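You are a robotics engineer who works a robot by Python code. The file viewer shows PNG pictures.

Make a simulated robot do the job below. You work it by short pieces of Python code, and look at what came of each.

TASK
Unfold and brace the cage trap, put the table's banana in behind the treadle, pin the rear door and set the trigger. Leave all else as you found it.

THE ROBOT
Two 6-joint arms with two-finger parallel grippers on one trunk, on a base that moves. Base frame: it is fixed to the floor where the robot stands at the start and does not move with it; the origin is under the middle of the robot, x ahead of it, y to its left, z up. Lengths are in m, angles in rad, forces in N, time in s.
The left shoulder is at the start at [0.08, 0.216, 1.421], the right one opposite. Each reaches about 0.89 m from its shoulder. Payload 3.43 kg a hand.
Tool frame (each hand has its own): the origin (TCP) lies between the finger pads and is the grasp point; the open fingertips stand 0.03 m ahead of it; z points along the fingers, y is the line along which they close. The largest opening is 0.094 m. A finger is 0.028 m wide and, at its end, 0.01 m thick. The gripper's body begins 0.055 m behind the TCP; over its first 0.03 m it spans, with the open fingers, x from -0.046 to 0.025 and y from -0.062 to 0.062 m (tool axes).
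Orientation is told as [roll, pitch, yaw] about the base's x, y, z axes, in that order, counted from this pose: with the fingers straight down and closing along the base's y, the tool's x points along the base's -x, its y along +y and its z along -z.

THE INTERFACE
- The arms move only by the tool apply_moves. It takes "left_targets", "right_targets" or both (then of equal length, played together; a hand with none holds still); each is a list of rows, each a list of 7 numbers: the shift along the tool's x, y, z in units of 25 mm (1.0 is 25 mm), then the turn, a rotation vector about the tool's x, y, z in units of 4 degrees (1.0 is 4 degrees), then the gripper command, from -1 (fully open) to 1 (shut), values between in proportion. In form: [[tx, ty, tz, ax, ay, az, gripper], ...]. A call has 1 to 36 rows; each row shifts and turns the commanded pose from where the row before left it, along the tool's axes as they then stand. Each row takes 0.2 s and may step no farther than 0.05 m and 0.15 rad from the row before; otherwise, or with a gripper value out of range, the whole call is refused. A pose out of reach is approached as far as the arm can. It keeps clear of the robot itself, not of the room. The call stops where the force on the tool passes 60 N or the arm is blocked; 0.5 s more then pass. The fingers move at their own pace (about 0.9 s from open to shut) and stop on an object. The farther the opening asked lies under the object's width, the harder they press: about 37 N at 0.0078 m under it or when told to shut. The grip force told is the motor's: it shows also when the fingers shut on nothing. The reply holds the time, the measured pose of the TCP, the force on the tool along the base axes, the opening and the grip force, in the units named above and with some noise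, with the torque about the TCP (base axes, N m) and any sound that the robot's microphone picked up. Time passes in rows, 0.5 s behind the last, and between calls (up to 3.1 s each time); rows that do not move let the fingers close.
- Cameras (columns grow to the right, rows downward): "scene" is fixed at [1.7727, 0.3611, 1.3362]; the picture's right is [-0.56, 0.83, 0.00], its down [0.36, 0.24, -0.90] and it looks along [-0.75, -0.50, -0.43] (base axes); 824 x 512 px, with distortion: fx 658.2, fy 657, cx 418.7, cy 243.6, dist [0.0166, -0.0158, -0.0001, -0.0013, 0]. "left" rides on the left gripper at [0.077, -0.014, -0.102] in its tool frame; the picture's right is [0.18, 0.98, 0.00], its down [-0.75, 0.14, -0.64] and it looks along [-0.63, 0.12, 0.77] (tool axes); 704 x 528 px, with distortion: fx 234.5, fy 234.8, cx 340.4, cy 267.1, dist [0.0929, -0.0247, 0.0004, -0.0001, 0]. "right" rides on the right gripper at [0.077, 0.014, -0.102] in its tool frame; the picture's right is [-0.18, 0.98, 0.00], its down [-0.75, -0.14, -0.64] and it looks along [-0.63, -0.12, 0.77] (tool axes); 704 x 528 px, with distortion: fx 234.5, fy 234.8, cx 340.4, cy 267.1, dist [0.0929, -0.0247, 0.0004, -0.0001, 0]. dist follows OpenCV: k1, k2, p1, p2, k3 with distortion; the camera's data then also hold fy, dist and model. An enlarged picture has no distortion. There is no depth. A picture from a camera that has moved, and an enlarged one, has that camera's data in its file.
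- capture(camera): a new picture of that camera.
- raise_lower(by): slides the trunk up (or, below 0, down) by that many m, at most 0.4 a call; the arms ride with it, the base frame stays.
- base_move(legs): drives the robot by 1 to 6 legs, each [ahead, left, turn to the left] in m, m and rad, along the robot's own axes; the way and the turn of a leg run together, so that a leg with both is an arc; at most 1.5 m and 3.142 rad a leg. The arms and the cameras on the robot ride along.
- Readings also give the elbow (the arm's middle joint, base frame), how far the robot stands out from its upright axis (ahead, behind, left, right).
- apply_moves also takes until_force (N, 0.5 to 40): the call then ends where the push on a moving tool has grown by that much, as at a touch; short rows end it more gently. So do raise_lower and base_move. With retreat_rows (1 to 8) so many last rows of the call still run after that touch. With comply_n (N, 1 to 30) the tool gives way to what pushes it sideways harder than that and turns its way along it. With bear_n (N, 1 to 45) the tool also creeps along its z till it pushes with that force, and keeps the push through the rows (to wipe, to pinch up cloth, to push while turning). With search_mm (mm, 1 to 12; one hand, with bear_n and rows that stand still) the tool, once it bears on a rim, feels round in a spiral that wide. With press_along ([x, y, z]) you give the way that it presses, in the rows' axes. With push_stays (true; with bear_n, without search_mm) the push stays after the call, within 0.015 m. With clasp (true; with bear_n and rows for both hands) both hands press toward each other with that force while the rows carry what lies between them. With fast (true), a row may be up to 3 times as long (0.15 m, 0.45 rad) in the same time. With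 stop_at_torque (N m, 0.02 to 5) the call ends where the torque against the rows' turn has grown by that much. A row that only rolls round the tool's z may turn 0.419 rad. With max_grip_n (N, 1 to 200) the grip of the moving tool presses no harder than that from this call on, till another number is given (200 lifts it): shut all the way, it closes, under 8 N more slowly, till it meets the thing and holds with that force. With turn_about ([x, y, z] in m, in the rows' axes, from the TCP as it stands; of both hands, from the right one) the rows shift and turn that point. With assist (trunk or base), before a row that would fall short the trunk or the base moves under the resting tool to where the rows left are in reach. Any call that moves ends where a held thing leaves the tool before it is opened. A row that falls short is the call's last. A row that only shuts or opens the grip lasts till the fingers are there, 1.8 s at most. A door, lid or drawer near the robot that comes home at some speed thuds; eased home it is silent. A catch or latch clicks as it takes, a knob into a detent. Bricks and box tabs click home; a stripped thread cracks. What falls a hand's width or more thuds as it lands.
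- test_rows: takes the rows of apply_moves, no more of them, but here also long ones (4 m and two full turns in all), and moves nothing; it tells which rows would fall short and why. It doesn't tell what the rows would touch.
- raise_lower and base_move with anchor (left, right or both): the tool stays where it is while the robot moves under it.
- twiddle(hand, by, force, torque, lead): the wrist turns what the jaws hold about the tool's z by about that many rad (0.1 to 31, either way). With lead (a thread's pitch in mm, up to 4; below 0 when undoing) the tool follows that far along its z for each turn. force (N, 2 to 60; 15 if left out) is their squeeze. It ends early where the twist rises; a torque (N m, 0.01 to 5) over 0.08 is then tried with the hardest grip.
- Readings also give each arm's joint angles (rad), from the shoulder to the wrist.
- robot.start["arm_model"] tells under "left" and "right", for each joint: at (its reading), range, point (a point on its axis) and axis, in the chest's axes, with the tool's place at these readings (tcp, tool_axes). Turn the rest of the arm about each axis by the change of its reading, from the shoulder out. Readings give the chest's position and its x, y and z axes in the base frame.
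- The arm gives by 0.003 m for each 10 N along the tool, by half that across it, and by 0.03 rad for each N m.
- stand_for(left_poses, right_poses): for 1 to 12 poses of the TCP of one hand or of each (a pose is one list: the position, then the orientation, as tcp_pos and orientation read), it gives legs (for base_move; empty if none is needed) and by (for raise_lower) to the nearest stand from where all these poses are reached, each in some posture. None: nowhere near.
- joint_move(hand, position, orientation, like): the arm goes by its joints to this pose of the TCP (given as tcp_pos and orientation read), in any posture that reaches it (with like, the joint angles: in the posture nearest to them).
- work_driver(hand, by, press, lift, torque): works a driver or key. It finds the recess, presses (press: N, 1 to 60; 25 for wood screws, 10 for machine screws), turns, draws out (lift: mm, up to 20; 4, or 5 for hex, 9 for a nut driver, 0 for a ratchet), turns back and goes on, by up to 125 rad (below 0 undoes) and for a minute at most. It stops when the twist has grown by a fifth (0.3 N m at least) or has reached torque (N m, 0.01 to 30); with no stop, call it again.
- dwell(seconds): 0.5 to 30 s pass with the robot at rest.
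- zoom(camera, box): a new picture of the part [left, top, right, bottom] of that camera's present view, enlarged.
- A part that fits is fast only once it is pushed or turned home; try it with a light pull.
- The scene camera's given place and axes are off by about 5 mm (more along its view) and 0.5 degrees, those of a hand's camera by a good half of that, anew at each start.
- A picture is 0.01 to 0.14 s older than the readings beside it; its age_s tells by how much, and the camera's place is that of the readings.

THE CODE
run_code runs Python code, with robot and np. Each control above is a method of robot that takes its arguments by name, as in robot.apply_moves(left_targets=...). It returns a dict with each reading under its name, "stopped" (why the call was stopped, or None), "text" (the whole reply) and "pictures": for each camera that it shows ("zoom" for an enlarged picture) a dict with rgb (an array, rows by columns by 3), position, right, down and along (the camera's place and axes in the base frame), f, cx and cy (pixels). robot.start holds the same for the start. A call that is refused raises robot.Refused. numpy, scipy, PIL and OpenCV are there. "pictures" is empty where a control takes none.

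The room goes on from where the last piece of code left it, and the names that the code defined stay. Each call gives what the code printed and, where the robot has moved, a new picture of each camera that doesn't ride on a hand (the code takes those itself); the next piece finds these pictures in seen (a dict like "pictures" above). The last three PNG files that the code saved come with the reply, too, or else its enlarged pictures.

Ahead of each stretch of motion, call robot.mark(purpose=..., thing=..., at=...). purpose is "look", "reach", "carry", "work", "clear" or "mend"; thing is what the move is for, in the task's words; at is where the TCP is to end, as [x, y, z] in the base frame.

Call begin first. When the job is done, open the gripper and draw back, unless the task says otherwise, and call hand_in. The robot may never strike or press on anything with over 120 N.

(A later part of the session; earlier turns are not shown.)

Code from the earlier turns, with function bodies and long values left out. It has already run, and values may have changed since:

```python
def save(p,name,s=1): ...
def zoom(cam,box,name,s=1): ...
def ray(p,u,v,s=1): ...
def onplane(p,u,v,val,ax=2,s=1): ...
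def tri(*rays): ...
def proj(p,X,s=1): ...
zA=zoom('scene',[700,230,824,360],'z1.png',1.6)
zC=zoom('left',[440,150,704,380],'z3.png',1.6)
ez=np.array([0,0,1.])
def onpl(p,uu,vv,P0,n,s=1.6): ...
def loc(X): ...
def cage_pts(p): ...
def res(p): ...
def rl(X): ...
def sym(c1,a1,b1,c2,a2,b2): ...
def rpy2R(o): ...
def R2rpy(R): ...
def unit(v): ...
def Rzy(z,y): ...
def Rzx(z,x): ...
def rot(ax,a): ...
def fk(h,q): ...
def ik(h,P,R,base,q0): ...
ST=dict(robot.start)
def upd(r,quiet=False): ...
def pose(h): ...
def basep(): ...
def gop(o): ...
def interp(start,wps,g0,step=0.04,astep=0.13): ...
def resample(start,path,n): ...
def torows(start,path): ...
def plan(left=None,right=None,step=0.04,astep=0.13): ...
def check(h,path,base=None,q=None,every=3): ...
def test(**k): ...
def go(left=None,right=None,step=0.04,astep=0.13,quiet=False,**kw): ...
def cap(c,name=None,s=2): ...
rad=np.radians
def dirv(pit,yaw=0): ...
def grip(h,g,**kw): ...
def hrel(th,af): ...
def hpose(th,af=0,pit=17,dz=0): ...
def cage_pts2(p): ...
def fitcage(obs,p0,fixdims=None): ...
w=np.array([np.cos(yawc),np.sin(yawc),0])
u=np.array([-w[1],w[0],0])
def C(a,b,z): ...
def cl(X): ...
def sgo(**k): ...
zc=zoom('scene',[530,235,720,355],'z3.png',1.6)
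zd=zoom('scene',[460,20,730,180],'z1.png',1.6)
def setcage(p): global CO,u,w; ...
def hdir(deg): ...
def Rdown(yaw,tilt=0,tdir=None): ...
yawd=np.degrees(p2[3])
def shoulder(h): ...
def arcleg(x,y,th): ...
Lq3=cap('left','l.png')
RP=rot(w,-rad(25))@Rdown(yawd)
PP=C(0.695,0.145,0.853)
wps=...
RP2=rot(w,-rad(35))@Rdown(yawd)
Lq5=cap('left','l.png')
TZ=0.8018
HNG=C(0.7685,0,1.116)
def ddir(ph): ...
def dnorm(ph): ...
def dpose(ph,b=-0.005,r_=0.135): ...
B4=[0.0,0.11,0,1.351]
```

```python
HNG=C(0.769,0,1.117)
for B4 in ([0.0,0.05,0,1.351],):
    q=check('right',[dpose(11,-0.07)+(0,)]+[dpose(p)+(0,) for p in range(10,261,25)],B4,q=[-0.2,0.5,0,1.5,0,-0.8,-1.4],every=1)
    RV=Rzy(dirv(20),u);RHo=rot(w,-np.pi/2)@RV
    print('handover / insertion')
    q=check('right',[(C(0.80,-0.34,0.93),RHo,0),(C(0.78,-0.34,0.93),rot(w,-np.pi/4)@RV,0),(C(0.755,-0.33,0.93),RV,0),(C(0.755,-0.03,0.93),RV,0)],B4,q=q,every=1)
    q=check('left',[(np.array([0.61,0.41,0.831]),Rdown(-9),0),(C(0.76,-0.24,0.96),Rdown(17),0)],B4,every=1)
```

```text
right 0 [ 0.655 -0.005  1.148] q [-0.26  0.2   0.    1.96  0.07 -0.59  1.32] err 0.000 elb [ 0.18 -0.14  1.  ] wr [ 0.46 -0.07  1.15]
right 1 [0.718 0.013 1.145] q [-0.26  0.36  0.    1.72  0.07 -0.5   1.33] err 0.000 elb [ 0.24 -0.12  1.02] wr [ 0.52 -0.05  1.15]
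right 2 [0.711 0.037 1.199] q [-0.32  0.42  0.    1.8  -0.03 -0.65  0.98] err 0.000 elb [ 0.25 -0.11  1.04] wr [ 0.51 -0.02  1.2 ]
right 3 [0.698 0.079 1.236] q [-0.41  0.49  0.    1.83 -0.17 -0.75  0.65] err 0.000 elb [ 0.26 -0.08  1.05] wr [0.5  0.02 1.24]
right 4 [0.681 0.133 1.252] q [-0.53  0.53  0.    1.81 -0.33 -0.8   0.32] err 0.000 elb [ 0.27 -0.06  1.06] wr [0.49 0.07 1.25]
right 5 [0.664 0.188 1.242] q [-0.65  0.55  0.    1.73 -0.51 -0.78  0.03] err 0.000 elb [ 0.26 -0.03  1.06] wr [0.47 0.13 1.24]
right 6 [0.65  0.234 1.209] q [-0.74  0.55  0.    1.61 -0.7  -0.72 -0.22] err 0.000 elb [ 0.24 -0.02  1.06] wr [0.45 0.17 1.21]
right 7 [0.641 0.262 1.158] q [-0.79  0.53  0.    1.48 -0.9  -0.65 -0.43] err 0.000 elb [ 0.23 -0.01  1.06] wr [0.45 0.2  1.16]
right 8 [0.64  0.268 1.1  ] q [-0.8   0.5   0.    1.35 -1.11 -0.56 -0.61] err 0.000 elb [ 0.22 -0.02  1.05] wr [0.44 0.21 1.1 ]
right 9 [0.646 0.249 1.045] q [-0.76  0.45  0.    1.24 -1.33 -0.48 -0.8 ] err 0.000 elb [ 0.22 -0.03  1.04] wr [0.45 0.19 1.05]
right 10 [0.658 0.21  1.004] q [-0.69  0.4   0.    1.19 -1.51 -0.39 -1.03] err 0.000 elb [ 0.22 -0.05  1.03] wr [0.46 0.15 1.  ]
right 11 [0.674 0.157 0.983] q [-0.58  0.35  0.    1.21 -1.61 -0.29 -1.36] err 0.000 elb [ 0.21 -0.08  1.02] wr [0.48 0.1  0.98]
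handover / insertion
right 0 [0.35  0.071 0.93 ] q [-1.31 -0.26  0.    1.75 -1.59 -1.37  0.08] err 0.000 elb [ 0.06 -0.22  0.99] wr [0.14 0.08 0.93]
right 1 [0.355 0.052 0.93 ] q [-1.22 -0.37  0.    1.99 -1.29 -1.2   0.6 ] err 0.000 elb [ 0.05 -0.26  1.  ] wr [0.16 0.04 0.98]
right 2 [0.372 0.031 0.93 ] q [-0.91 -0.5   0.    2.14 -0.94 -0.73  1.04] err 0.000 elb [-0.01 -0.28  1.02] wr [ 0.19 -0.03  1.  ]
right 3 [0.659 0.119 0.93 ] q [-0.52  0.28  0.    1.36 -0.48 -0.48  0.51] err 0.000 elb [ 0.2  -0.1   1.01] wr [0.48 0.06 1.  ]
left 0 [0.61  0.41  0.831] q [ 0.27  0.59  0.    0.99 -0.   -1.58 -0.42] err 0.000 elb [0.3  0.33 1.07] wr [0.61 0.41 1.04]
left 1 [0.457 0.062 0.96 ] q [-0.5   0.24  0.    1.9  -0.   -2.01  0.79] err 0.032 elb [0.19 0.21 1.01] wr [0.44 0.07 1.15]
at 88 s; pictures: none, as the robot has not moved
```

```python
robot.mark(purpose='reach',thing='rear door',at=[float(v) for v in dpose(10.3)[0]])
r=upd(robot.base_move(legs=[arcleg(0.0,0.07,0)]),True)
k=dict(left=[([0.49,0.44,0.885],Rdown(-9,8),-1)],right=[(C(0.5,-0.2,1.13),rot(w,-rad(55))@Rzy(dirv(18,-20),u),gop(0.026)),dpose(10.3,-0.07)],step=0.048,astep=0.145)
ps=plan(**k);check('right',ps['right'],every=3);check('left',ps['left'],every=20)
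r=sgo(**k,max_grip_n=200)
Rd=cap('right','r.png');Ld=cap('left','l.png');zq=zoom('scene',[520,20,730,150],'z2.png',1.6)
```

```text
right 0 [ 0.442 -0.445  1.119] q [ 0.68  0.25  0.    2.34 -0.03 -1.77 -0.03] err 0.000 elb [ 0.17 -0.22  1.01] wr [ 0.33 -0.35  1.26]
right 3 [ 0.477 -0.372  1.122] q [ 0.44  0.05  0.    2.42 -0.18 -1.39 -0.17] err 0.000 elb [ 0.13 -0.17  0.99] wr [ 0.33 -0.26  1.22]
right 6 [ 0.513 -0.298  1.125] q [ 0.21 -0.09  0.    2.39 -0.34 -1.   -0.28] err 0.000 elb [ 0.08 -0.15  0.99] wr [ 0.34 -0.2   1.17]
right 9 [ 0.548 -0.224  1.128] q [ 0.06 -0.13  0.    2.28 -0.44 -0.65 -0.44] err 0.000 elb [ 0.07 -0.15  0.99] wr [ 0.35 -0.16  1.13]
right 12 [ 0.576 -0.165  1.131] q [-0.04 -0.09  0.    2.2  -0.39 -0.52 -0.52] err 0.000 elb [ 0.08 -0.15  0.99] wr [ 0.37 -0.13  1.12]
right 15 [ 0.591 -0.135  1.134] q [-0.1  -0.02  0.    2.2  -0.32 -0.67 -0.18] err 0.000 elb [ 0.11 -0.14  0.99] wr [ 0.39 -0.12  1.14]
right 18 [ 0.606 -0.105  1.137] q [-0.13  0.05  0.    2.18 -0.21 -0.76  0.14] err 0.000 elb [ 0.13 -0.14  0.99] wr [ 0.4  -0.1   1.16]
right 21 [ 0.621 -0.075  1.139] q [-0.15  0.1   0.    2.14 -0.08 -0.79  0.47] err 0.000 elb [ 0.15 -0.13  0.99] wr [ 0.42 -0.09  1.16]
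right 24 [ 0.636 -0.045  1.142] q [-0.17  0.14  0.    2.08  0.04 -0.74  0.8 ] err 0.000 elb [ 0.16 -0.13  1.  ] wr [ 0.44 -0.08  1.16]
right 27 [ 0.651 -0.016  1.145] q [-0.19  0.18  0.    1.99  0.14 -0.63  1.14] err 0.000 elb [ 0.18 -0.13  1.  ] wr [ 0.45 -0.07  1.15]
right 28 [ 0.656 -0.006  1.146] q [-0.2   0.19  0.    1.96  0.16 -0.59  1.25] err 0.000 elb [ 0.18 -0.12  1.  ] wr [ 0.46 -0.07  1.15]
left 0 [0.567 0.236 0.919] q [ 0.13  0.32  0.    1.58  0.6  -1.76  0.3 ] err 0.000 elb [0.23 0.31 1.02] wr [0.53 0.35 1.09]
left 20 [0.512 0.382 0.895] q [ 0.31  0.25  0.    1.71  0.22 -1.89 -0.27] err 0.000 elb [0.19 0.32 1.01] wr [0.49 0.42 1.09]
left 28 [0.49  0.44  0.885] q [ 0.39  0.2   0.    1.75  0.07 -1.83 -0.52] err 0.000 elb [0.18 0.33 1.  ] wr [0.46 0.44 1.09]
stopped: None | base [-0.0022, 0.0713, 0.0] chest z 1.3504
  left [0.491, 0.4412, 0.8856] [0.002, -0.137, -0.156] F [0.0, 0.3, -0.5] T [-0.05, 0.0, -0.02] open 0.0938 0.1 q [0.387, 0.202, 0.0, 1.751, 0.072, -1.836, -0.524] elb [0.1806, 0.3281, 1.0053]
  right [0.6544, -0.0061, 1.1458] [1.571, -0.177, -1.269] F [0.2, 0.5, -0.1] T [-0.01, -0.01, 0.01] open 0.0265 0.1 q [-0.202, 0.187, 0.0, 1.967, 0.175, -0.59, 1.246] elb [0.1782, -0.1241, 1.0032]
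  >> left joints allow a turn about the tool's z of: [2.443, -3.491]
  >> right joints allow a turn about the tool's z of: [1.745, -4.189]
at 97 s; pictures: scene, r.png, l.png, z2.png
```

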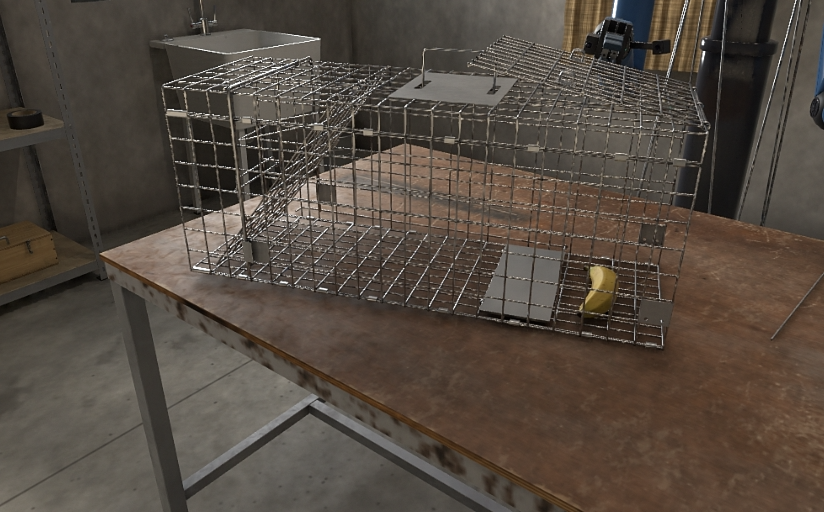

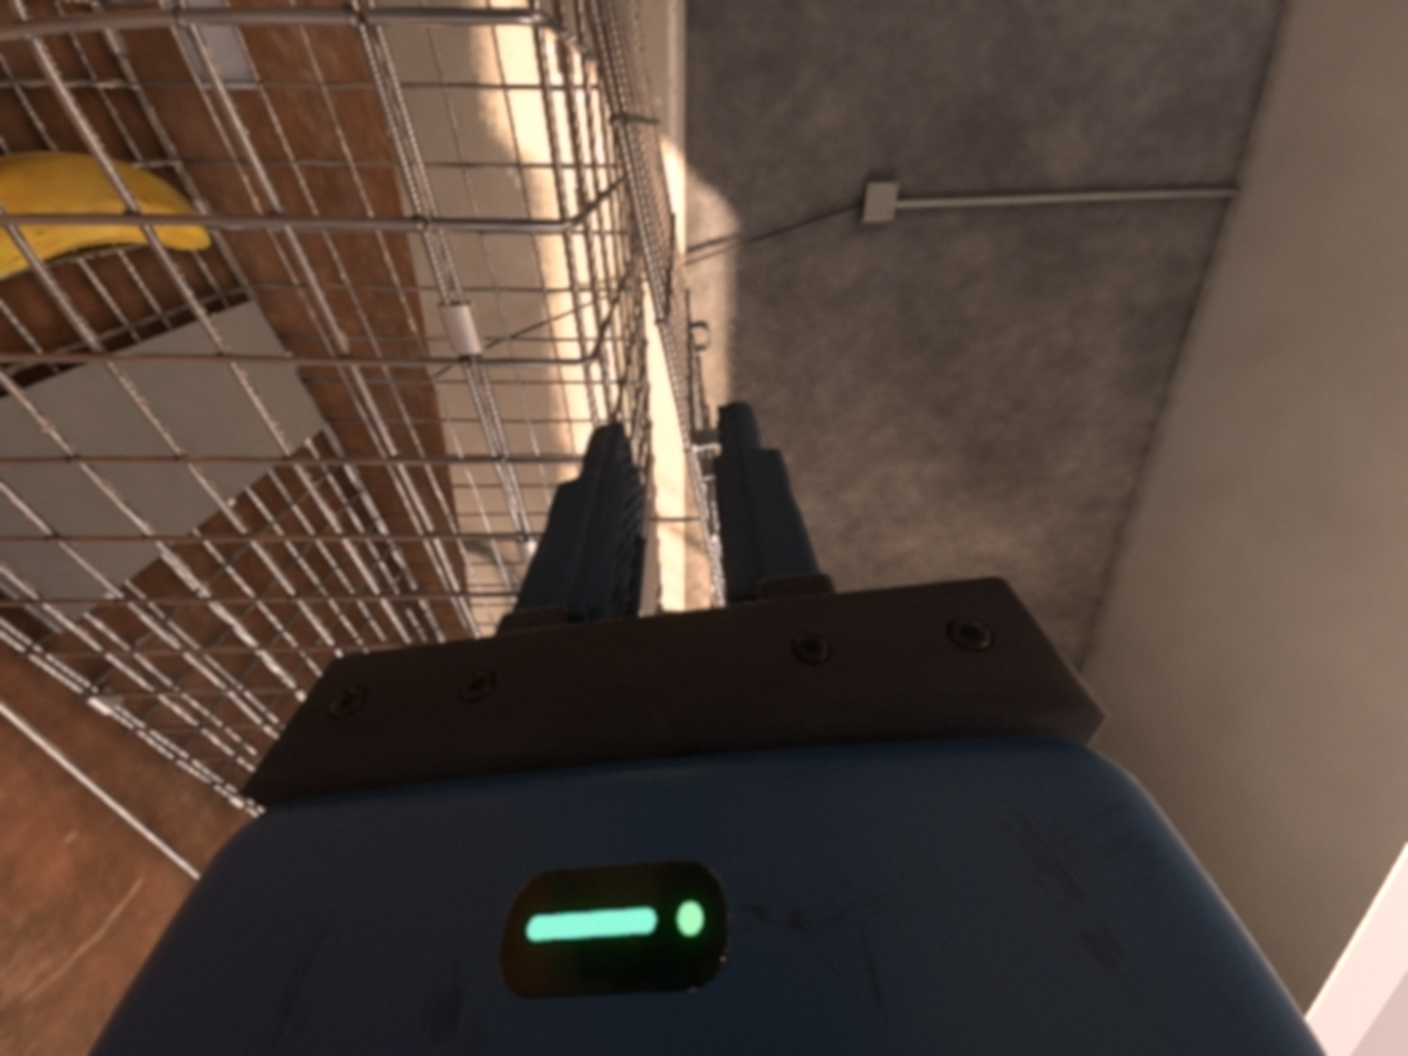

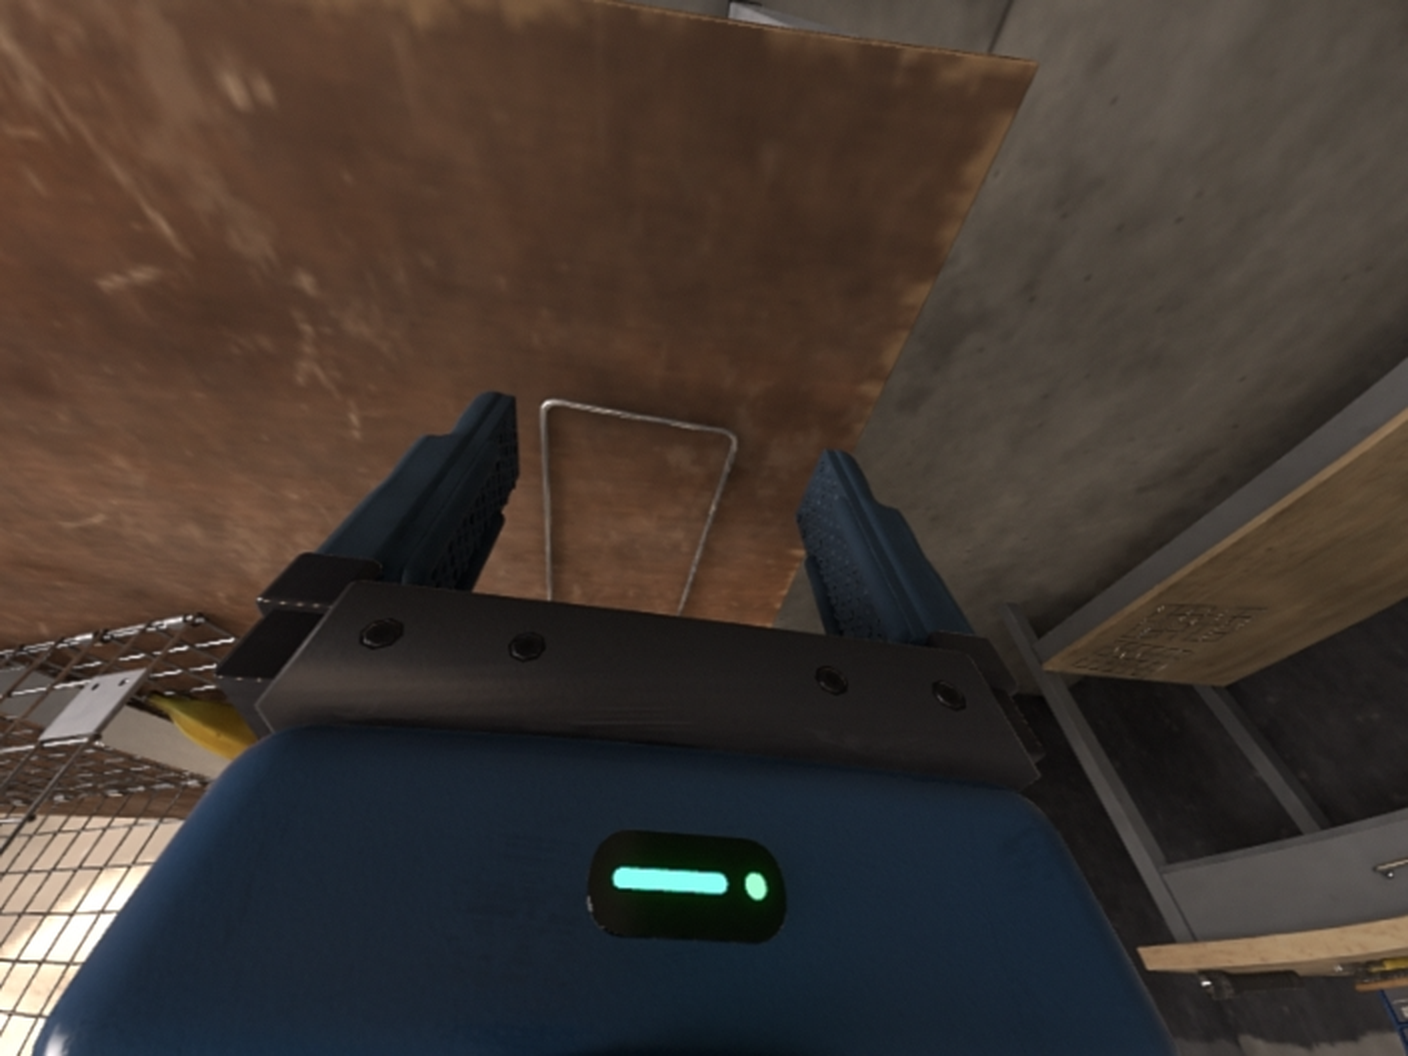

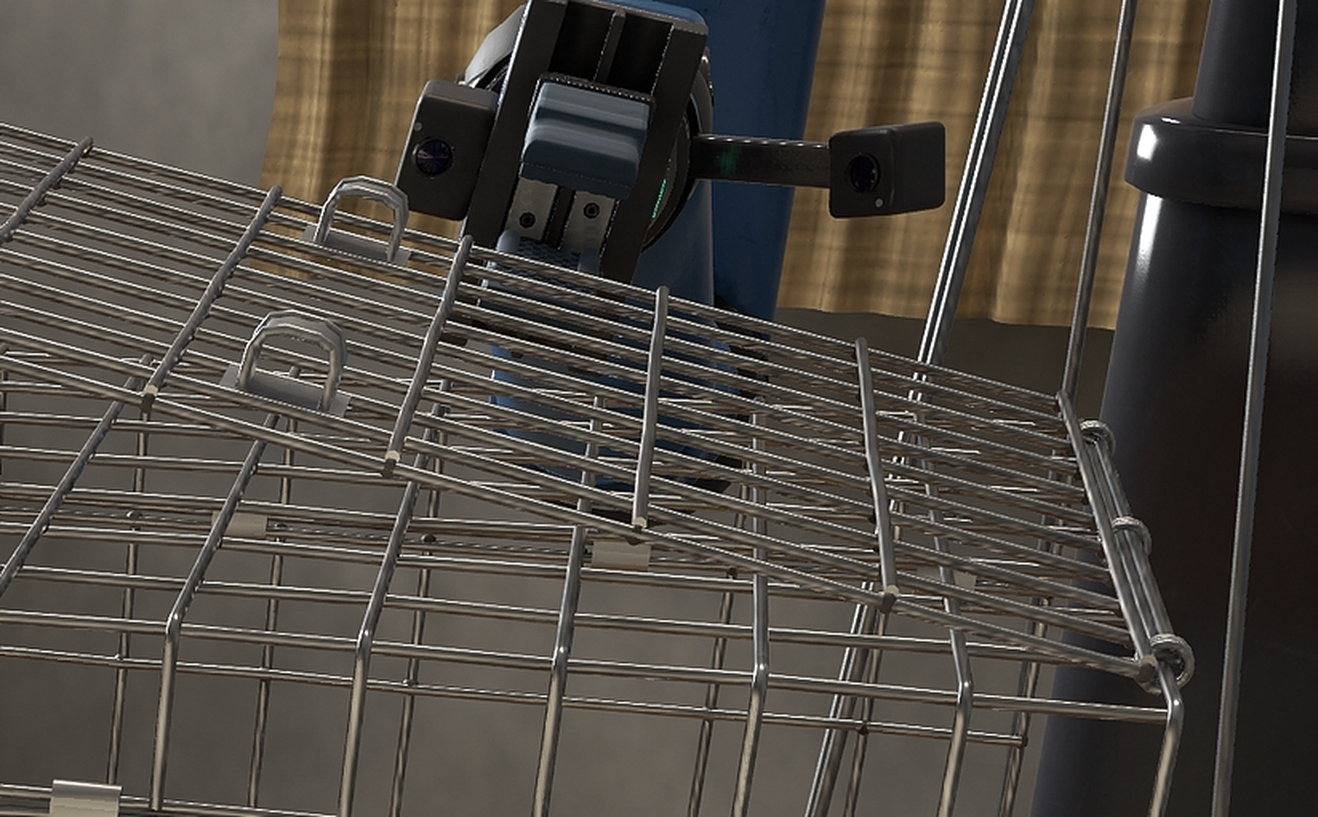

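```python
for (a,b),(c,d) in zip(((616,118),(662,322),(693,445)),((861,345),(662,293),(467,243))):
    X,e=tri(ray(Rd,a,b,2),ray(zq,c,d,1.6));print(cl(X),e,cl(onpl(Rd,a,b,C(0,0.003,0),w,2)))
for a,b in ((540,17),(570,222),(597,360)): print('roof',cl(onpl(Rd,a,b,C(0,-0.003,0),w,2)))
print(cl(dpose(10.3)[0]))
Pr,Rr=pose('right');print(proj(zq,Rd['position'],1.6))
```

```text
[0.7162 0.0051 1.1286] [0.0012, 0.0012] [0.7174 0.003  1.1291]
[0.6659 0.0069 1.1392] [0.0006, 0.0006] [0.6666 0.003  1.1398]
[0.6174 0.0062 1.1498] [0.0015, 0.0015] [0.6187 0.003  1.1512]
roof [ 0.7344 -0.003   1.1135]
roof [ 0.6954 -0.003   1.1137]
roof [ 0.6558 -0.003   1.1164]
[ 0.6371 -0.005   1.1461]
[[861.0192 157.1174]]
at 97 s; pictures: none, as the robot has not moved
```

```python
r=sgo(right=[dpose(10.3,-0.045)+(gop(0.018),0.013),dpose(10.3,-0.009)+(None,0.018)],quiet=True)
print(ST['right_wrist_force'])
r=grip('right',1.,max_grip_n=10)
robot.mark(purpose='work',thing='rear door (swing it shut)',at=[float(v) for v in dpose(254,-0.009)[0]])
wps=[dpose(p,-0.009) for p in [13,17,22]+list(np.arange(29,246,7.7))+[249,252]]
print(len(wps))
r=sgo(right=wps,astep=0.145)
zq=zoom('scene',[560,90,824,370],'z2.png',1.6);Rd=cap('right','r.png')
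```

```text
[-0.3, 0.4, 0.1]
stopped: None | base [-0.0022, 0.0713, 0.0] chest z 1.3504
  left [0.4912, 0.4412, 0.8855] [0.002, -0.137, -0.156] F [-0.1, -0.2, 1.0] T [0.0, 0.01, 0.0] open 0.0938 0.1 q [0.387, 0.202, 0.0, 1.751, 0.072, -1.836, -0.524] elb [0.1806, 0.3281, 1.0053]
  right [0.7135, 0.0128, 1.144] [1.57, -0.195, -1.278] F [0.8, -1.2, -0.3] T [-0.44, -0.08, 0.01] open 0.0028 16.3 q [-0.218, 0.339, 0.0, 1.749, 0.145, -0.522, 1.251] elb [0.2294, -0.1132, 1.02]
  >> left_mean force: [0.03, -0.11, 0.11]
  >> right_mean force: [0.21, -0.16, 0.11]
  >> right joints allow a turn about the tool's z of: [1.745, -4.189]
34
stopped: None | base [-0.0022, 0.0713, 0.0] chest z 1.3504
  left [0.4911, 0.4415, 0.8853] [0.002, -0.137, -0.156] F [-0.6, -0.3, 0.0] T [-0.01, -0.01, 0.02] open 0.0938 0.1 q [0.387, 0.202, 0.0, 1.751, 0.072, -1.836, -0.524] elb [0.1806, 0.3281, 1.0053]
  right [0.6649, 0.1767, 0.9898] [-1.567, 1.254, 1.873] F [-1.3, 2.6, -3.8] T [-0.36, -0.03, 0.05] open 0.0028 16.6 q [-0.586, 0.328, 0.0, 1.264, -1.499, -0.288, -1.328] elb [0.2021, -0.0611, 1.0217]
  >> right joints allow a turn about the tool's z of: [4.363, -1.745]
at 107 s; pictures: scene, z2.png, r.png
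```

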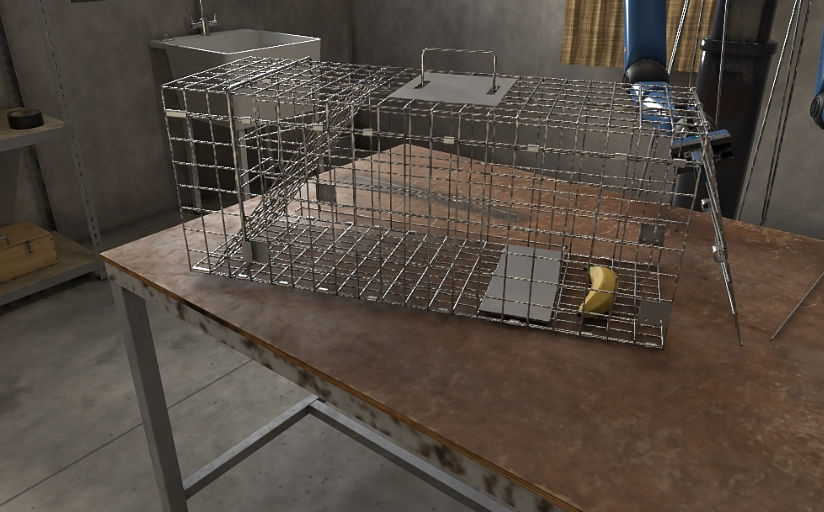

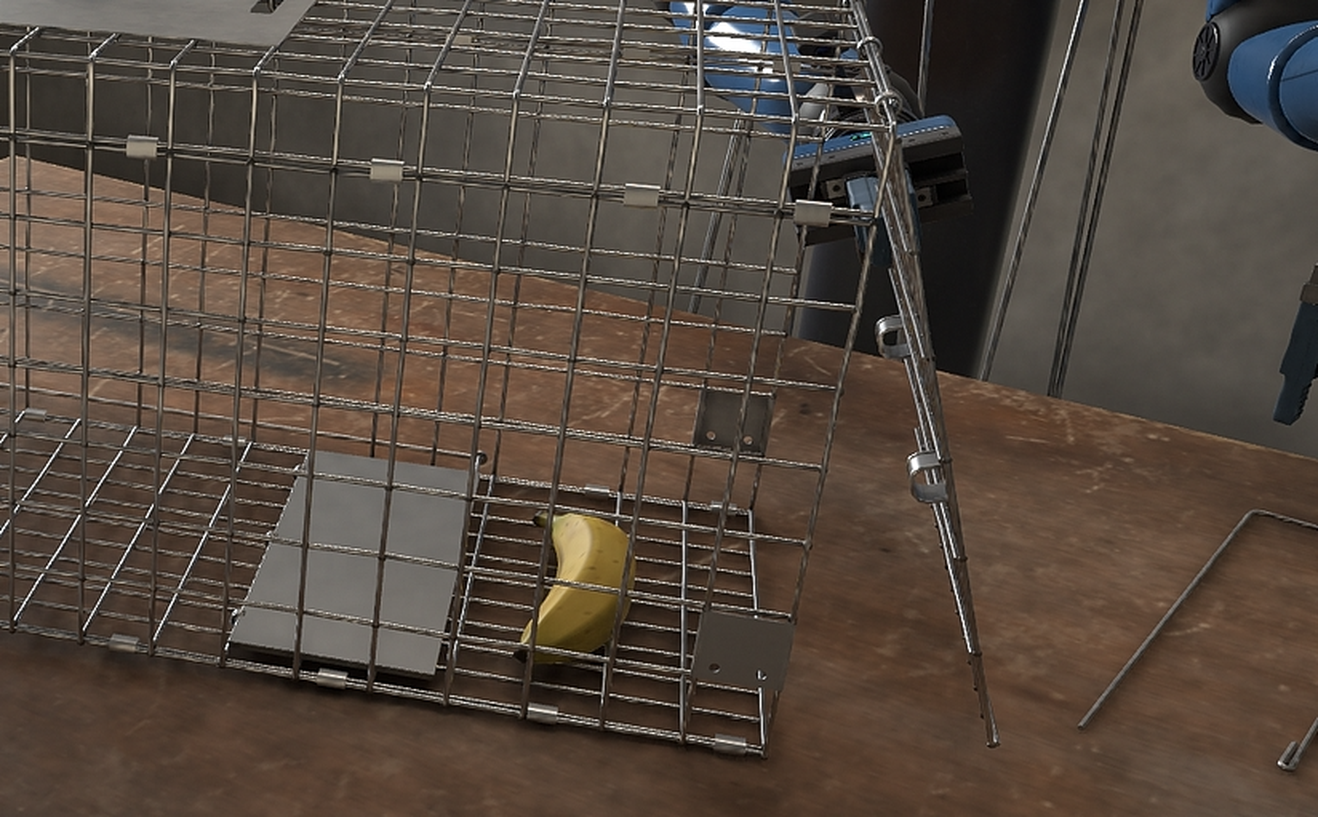

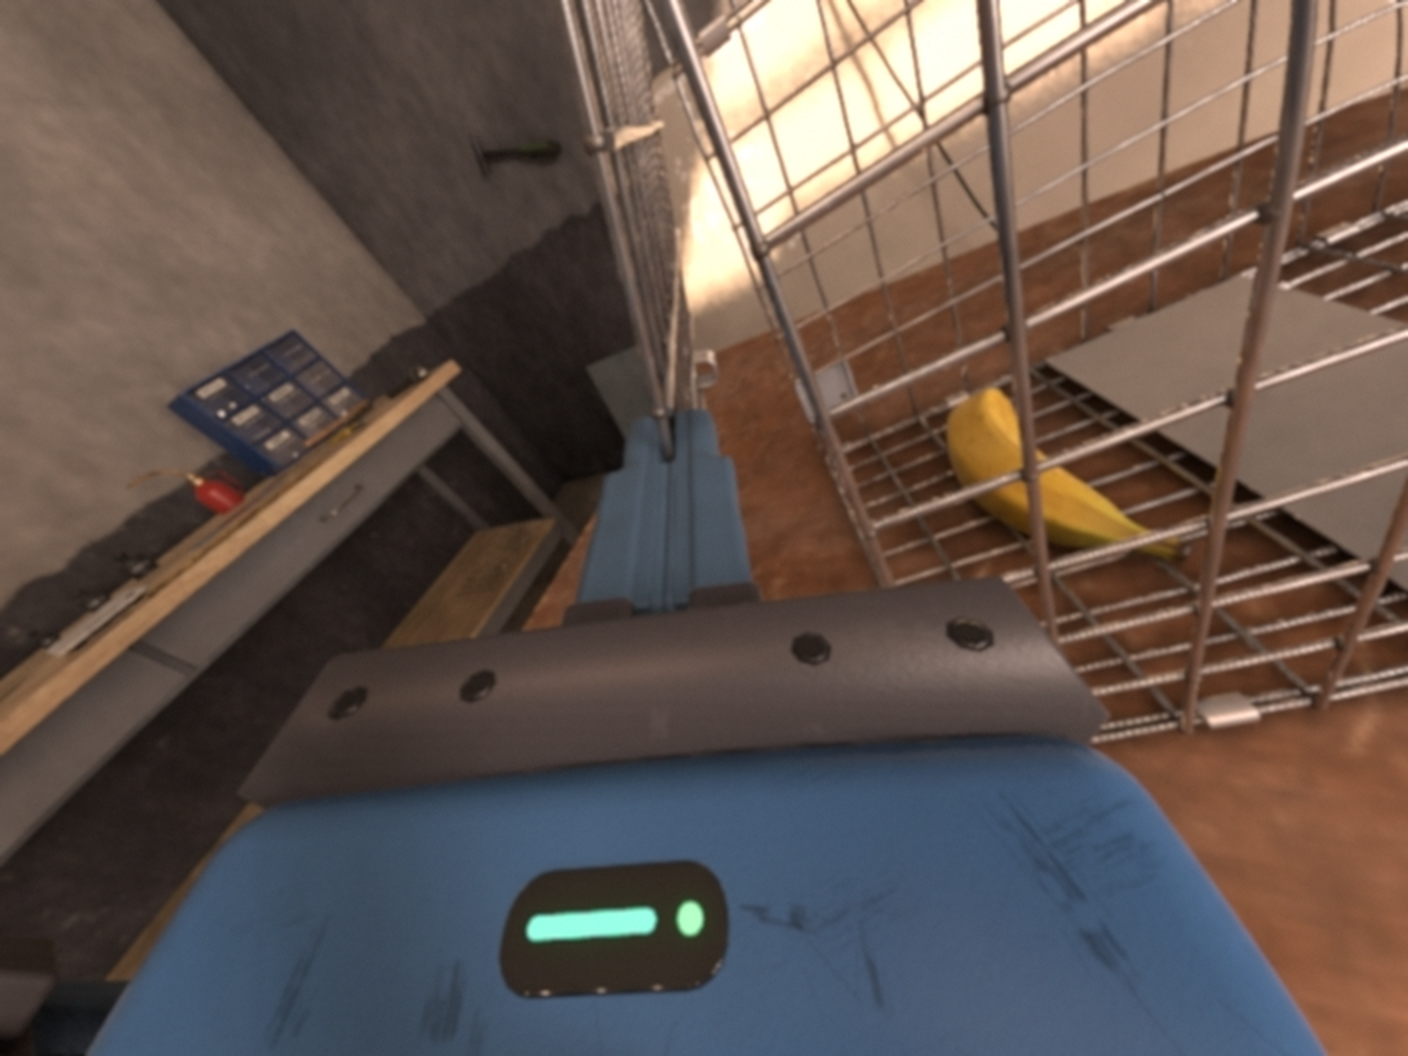

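```python
robot.mark(purpose='clear',thing='rear door',at=[float(v) for v in dpose(256,-0.045)[0]])
r=grip('right',gop(0.013),max_grip_n=200)
r=sgo(right=[dpose(254.5,-0.014),dpose(256,-0.021),dpose(256.5,-0.032),dpose(256.5,-0.045)])
zq=zoom('scene',[600,170,760,360],'z2.png',1.6);Rd=cap('right','r.png');zl=zoom('left',[0,280,150,480],'z3.png',1.6)
```

```text
stopped: None | base [-0.0022, 0.0712, 0.0] chest z 1.3504
  left [0.4911, 0.4409, 0.8855] [0.002, -0.137, -0.158] F [1.3, -0.9, -0.2] T [-0.01, -0.01, -0.01] open 0.0938 0.0 q [0.387, 0.202, 0.0, 1.751, 0.072, -1.834, -0.524] elb [0.1806, 0.3281, 1.0053]
  right [0.6646, 0.1738, 0.9895] [-1.56, 1.243, 1.883] F [0.5, -0.2, 0.2] T [0.0, -0.01, -0.01] open 0.0129 0.3 q [-0.581, 0.326, 0.0, 1.271, -1.473, -0.284, -1.347] elb [0.201, -0.0605, 1.0173]
  >> left_mean force: [0.02, -0.16, -0.02]
  >> right_mean force: [-0.3, 0.77, -1.36]
  >> right joints allow a turn about the tool's z of: [4.363, -1.745]
stopped: None | base [-0.0022, 0.0713, 0.0] chest z 1.3504
  left [0.4907, 0.4411, 0.8857] [0.002, -0.137, -0.156] F [0.6, 0.1, -0.4] T [0.01, -0.02, 0.0] open 0.0938 0.0 q [0.387, 0.202, 0.0, 1.751, 0.072, -1.836, -0.524] elb [0.1806, 0.3281, 1.0053]
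  right [0.6307, 0.1543, 0.9865] [-1.589, 1.339, 1.848] F [0.1, -0.4, -0.7] T [-0.02, -0.02, 0.01] open 0.0128 0.1 q [-0.59, 0.209, 0.0, 1.417, -1.407, -0.302, -1.511] elb [0.169, -0.0791, 1.0049]
  >> right joints allow a turn about the tool's z of: [4.538, -1.396]
  >> heard: thud
at 109 s; pictures: scene, z2.png, r.png, z3.png
```

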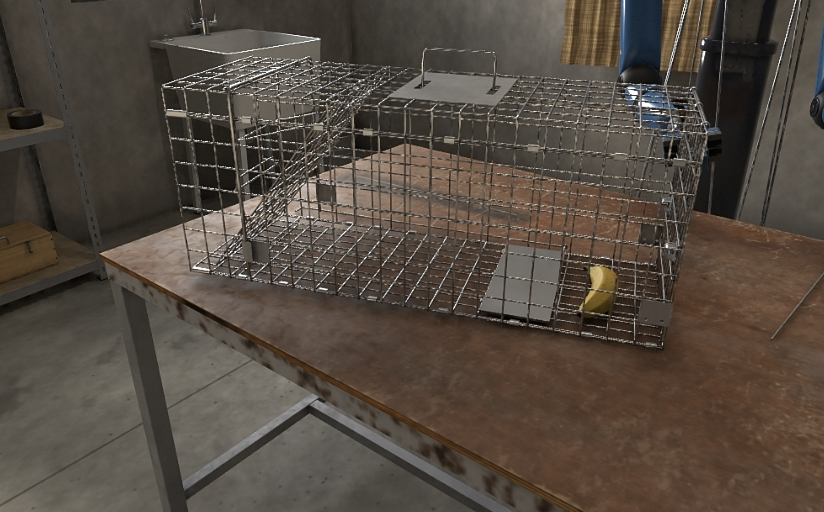

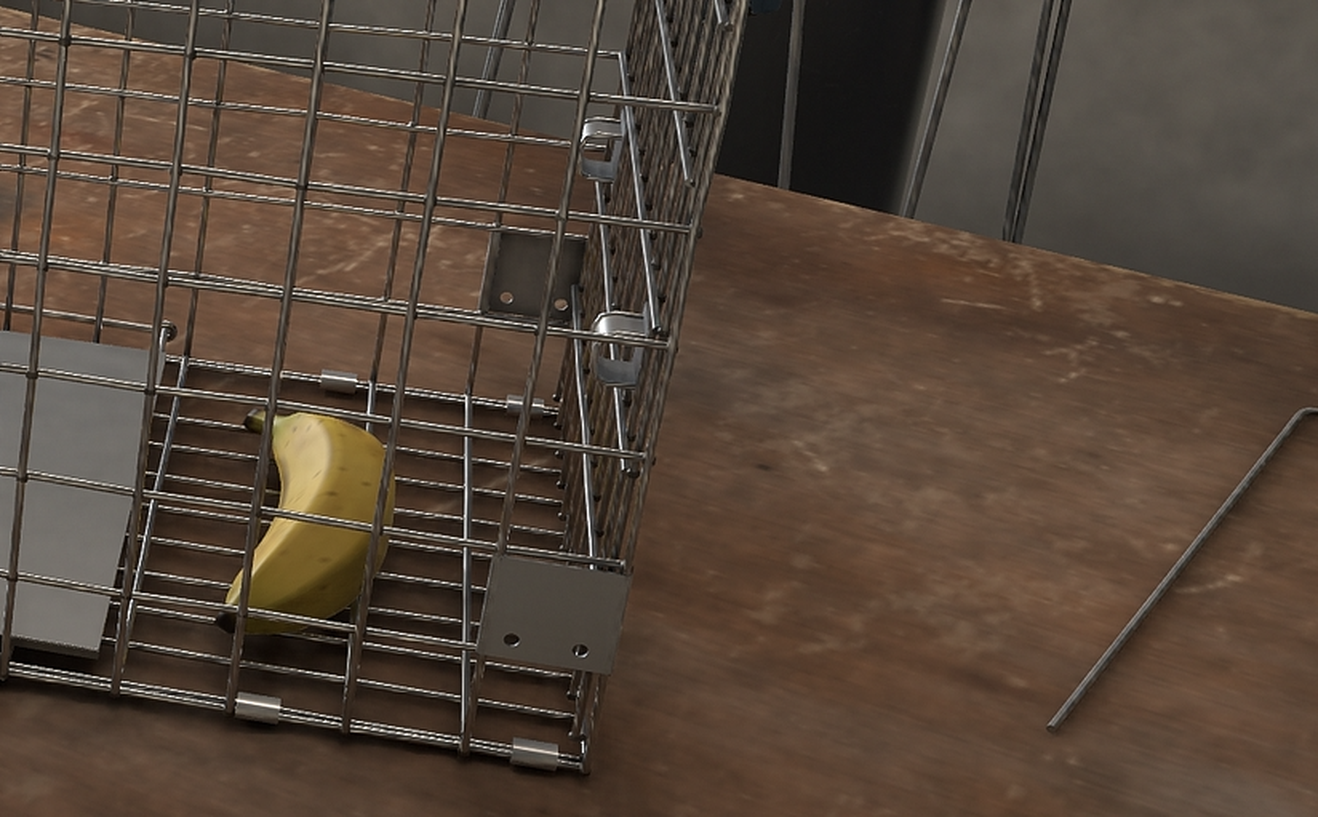

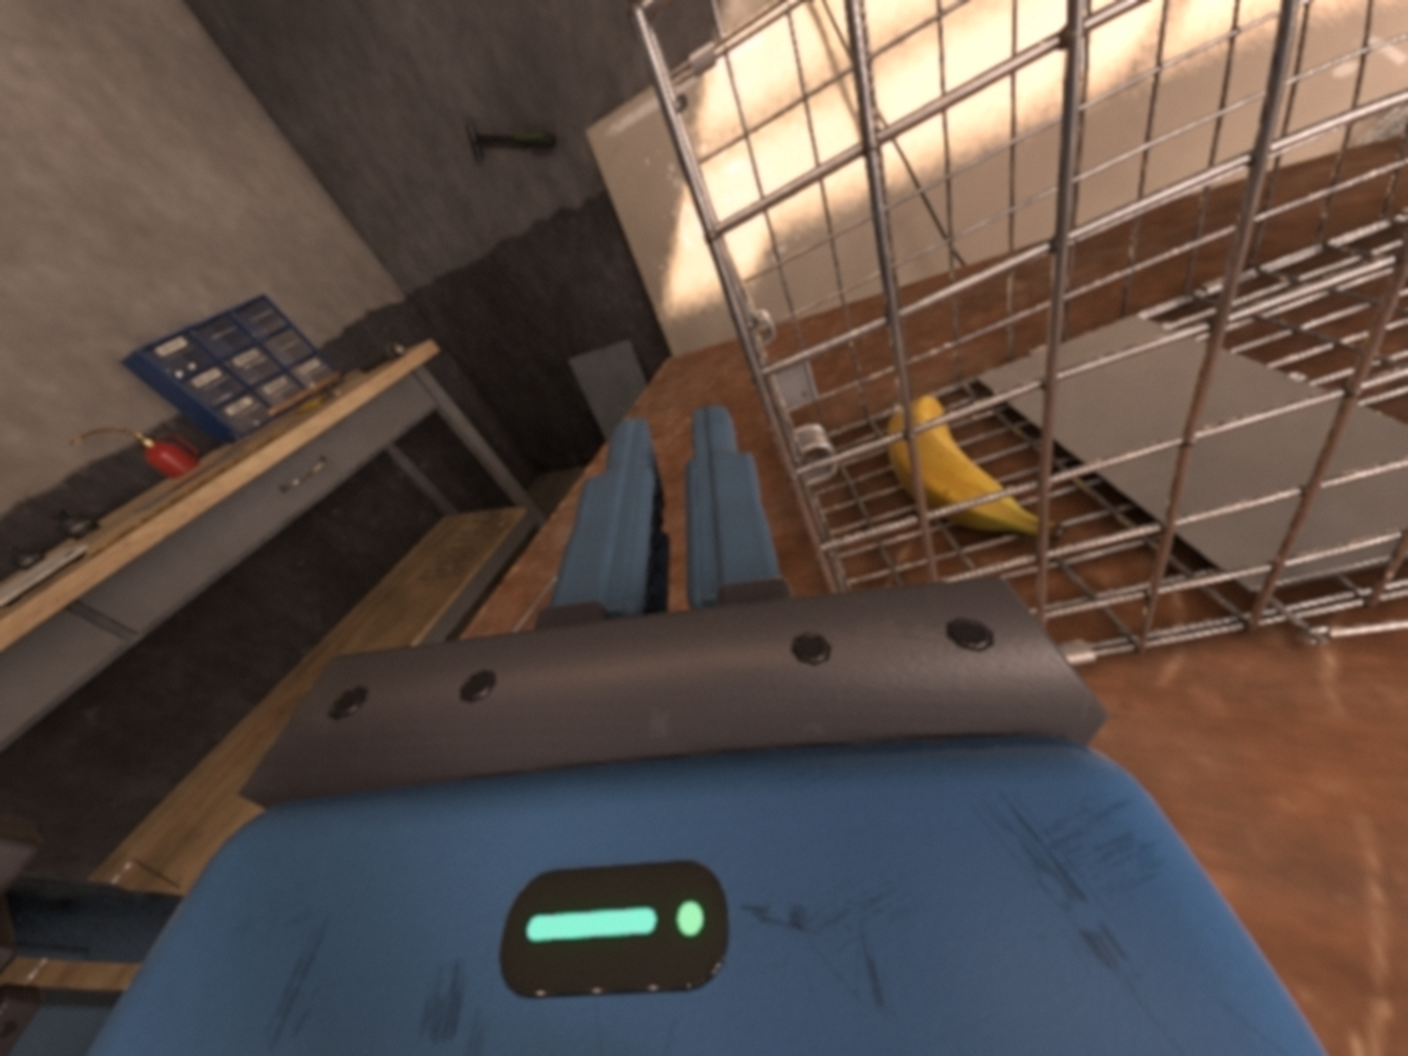

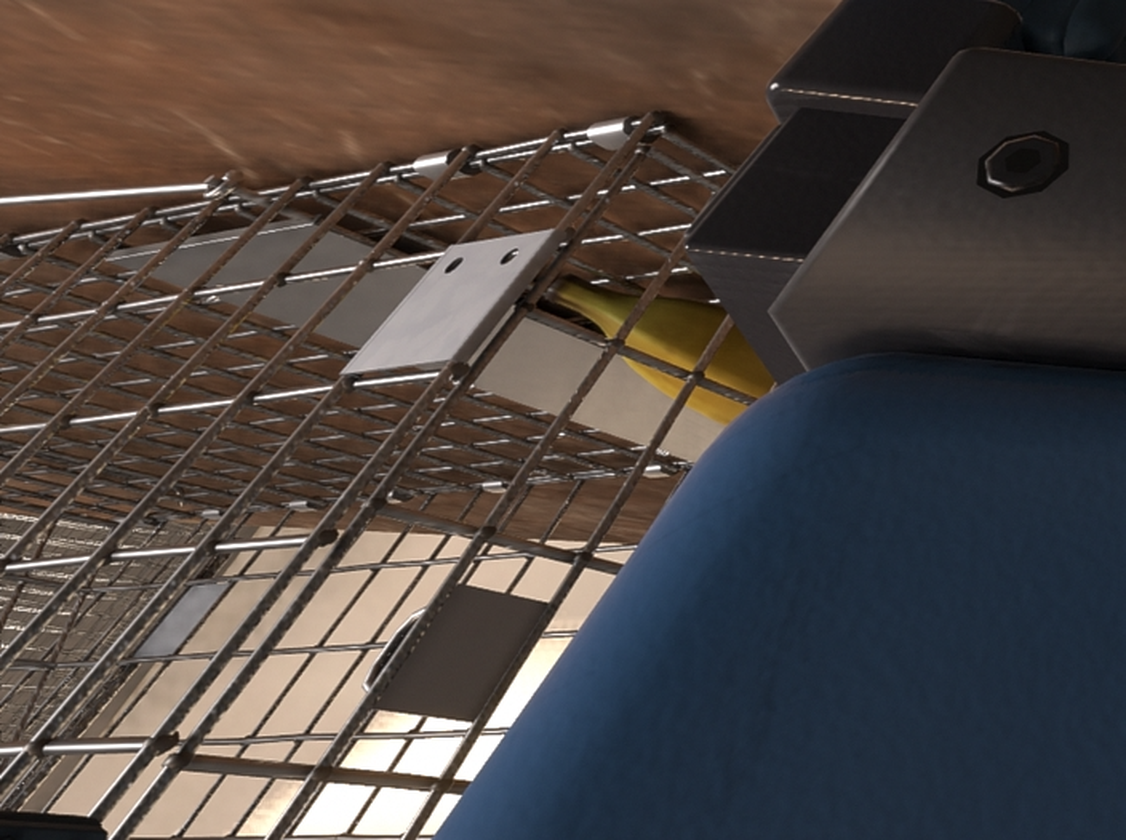

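```python
zs1=zoom('scene',[630,185,700,250],'z1.png',1.6);zs2=zoom('scene',[630,230,700,330],'z2.png',1.6);zr=zoom('right',[350,140,460,260],'z3.png',1.6)
```

```text
at 109 s; pictures: z1.png, z2.png, z3.png
```

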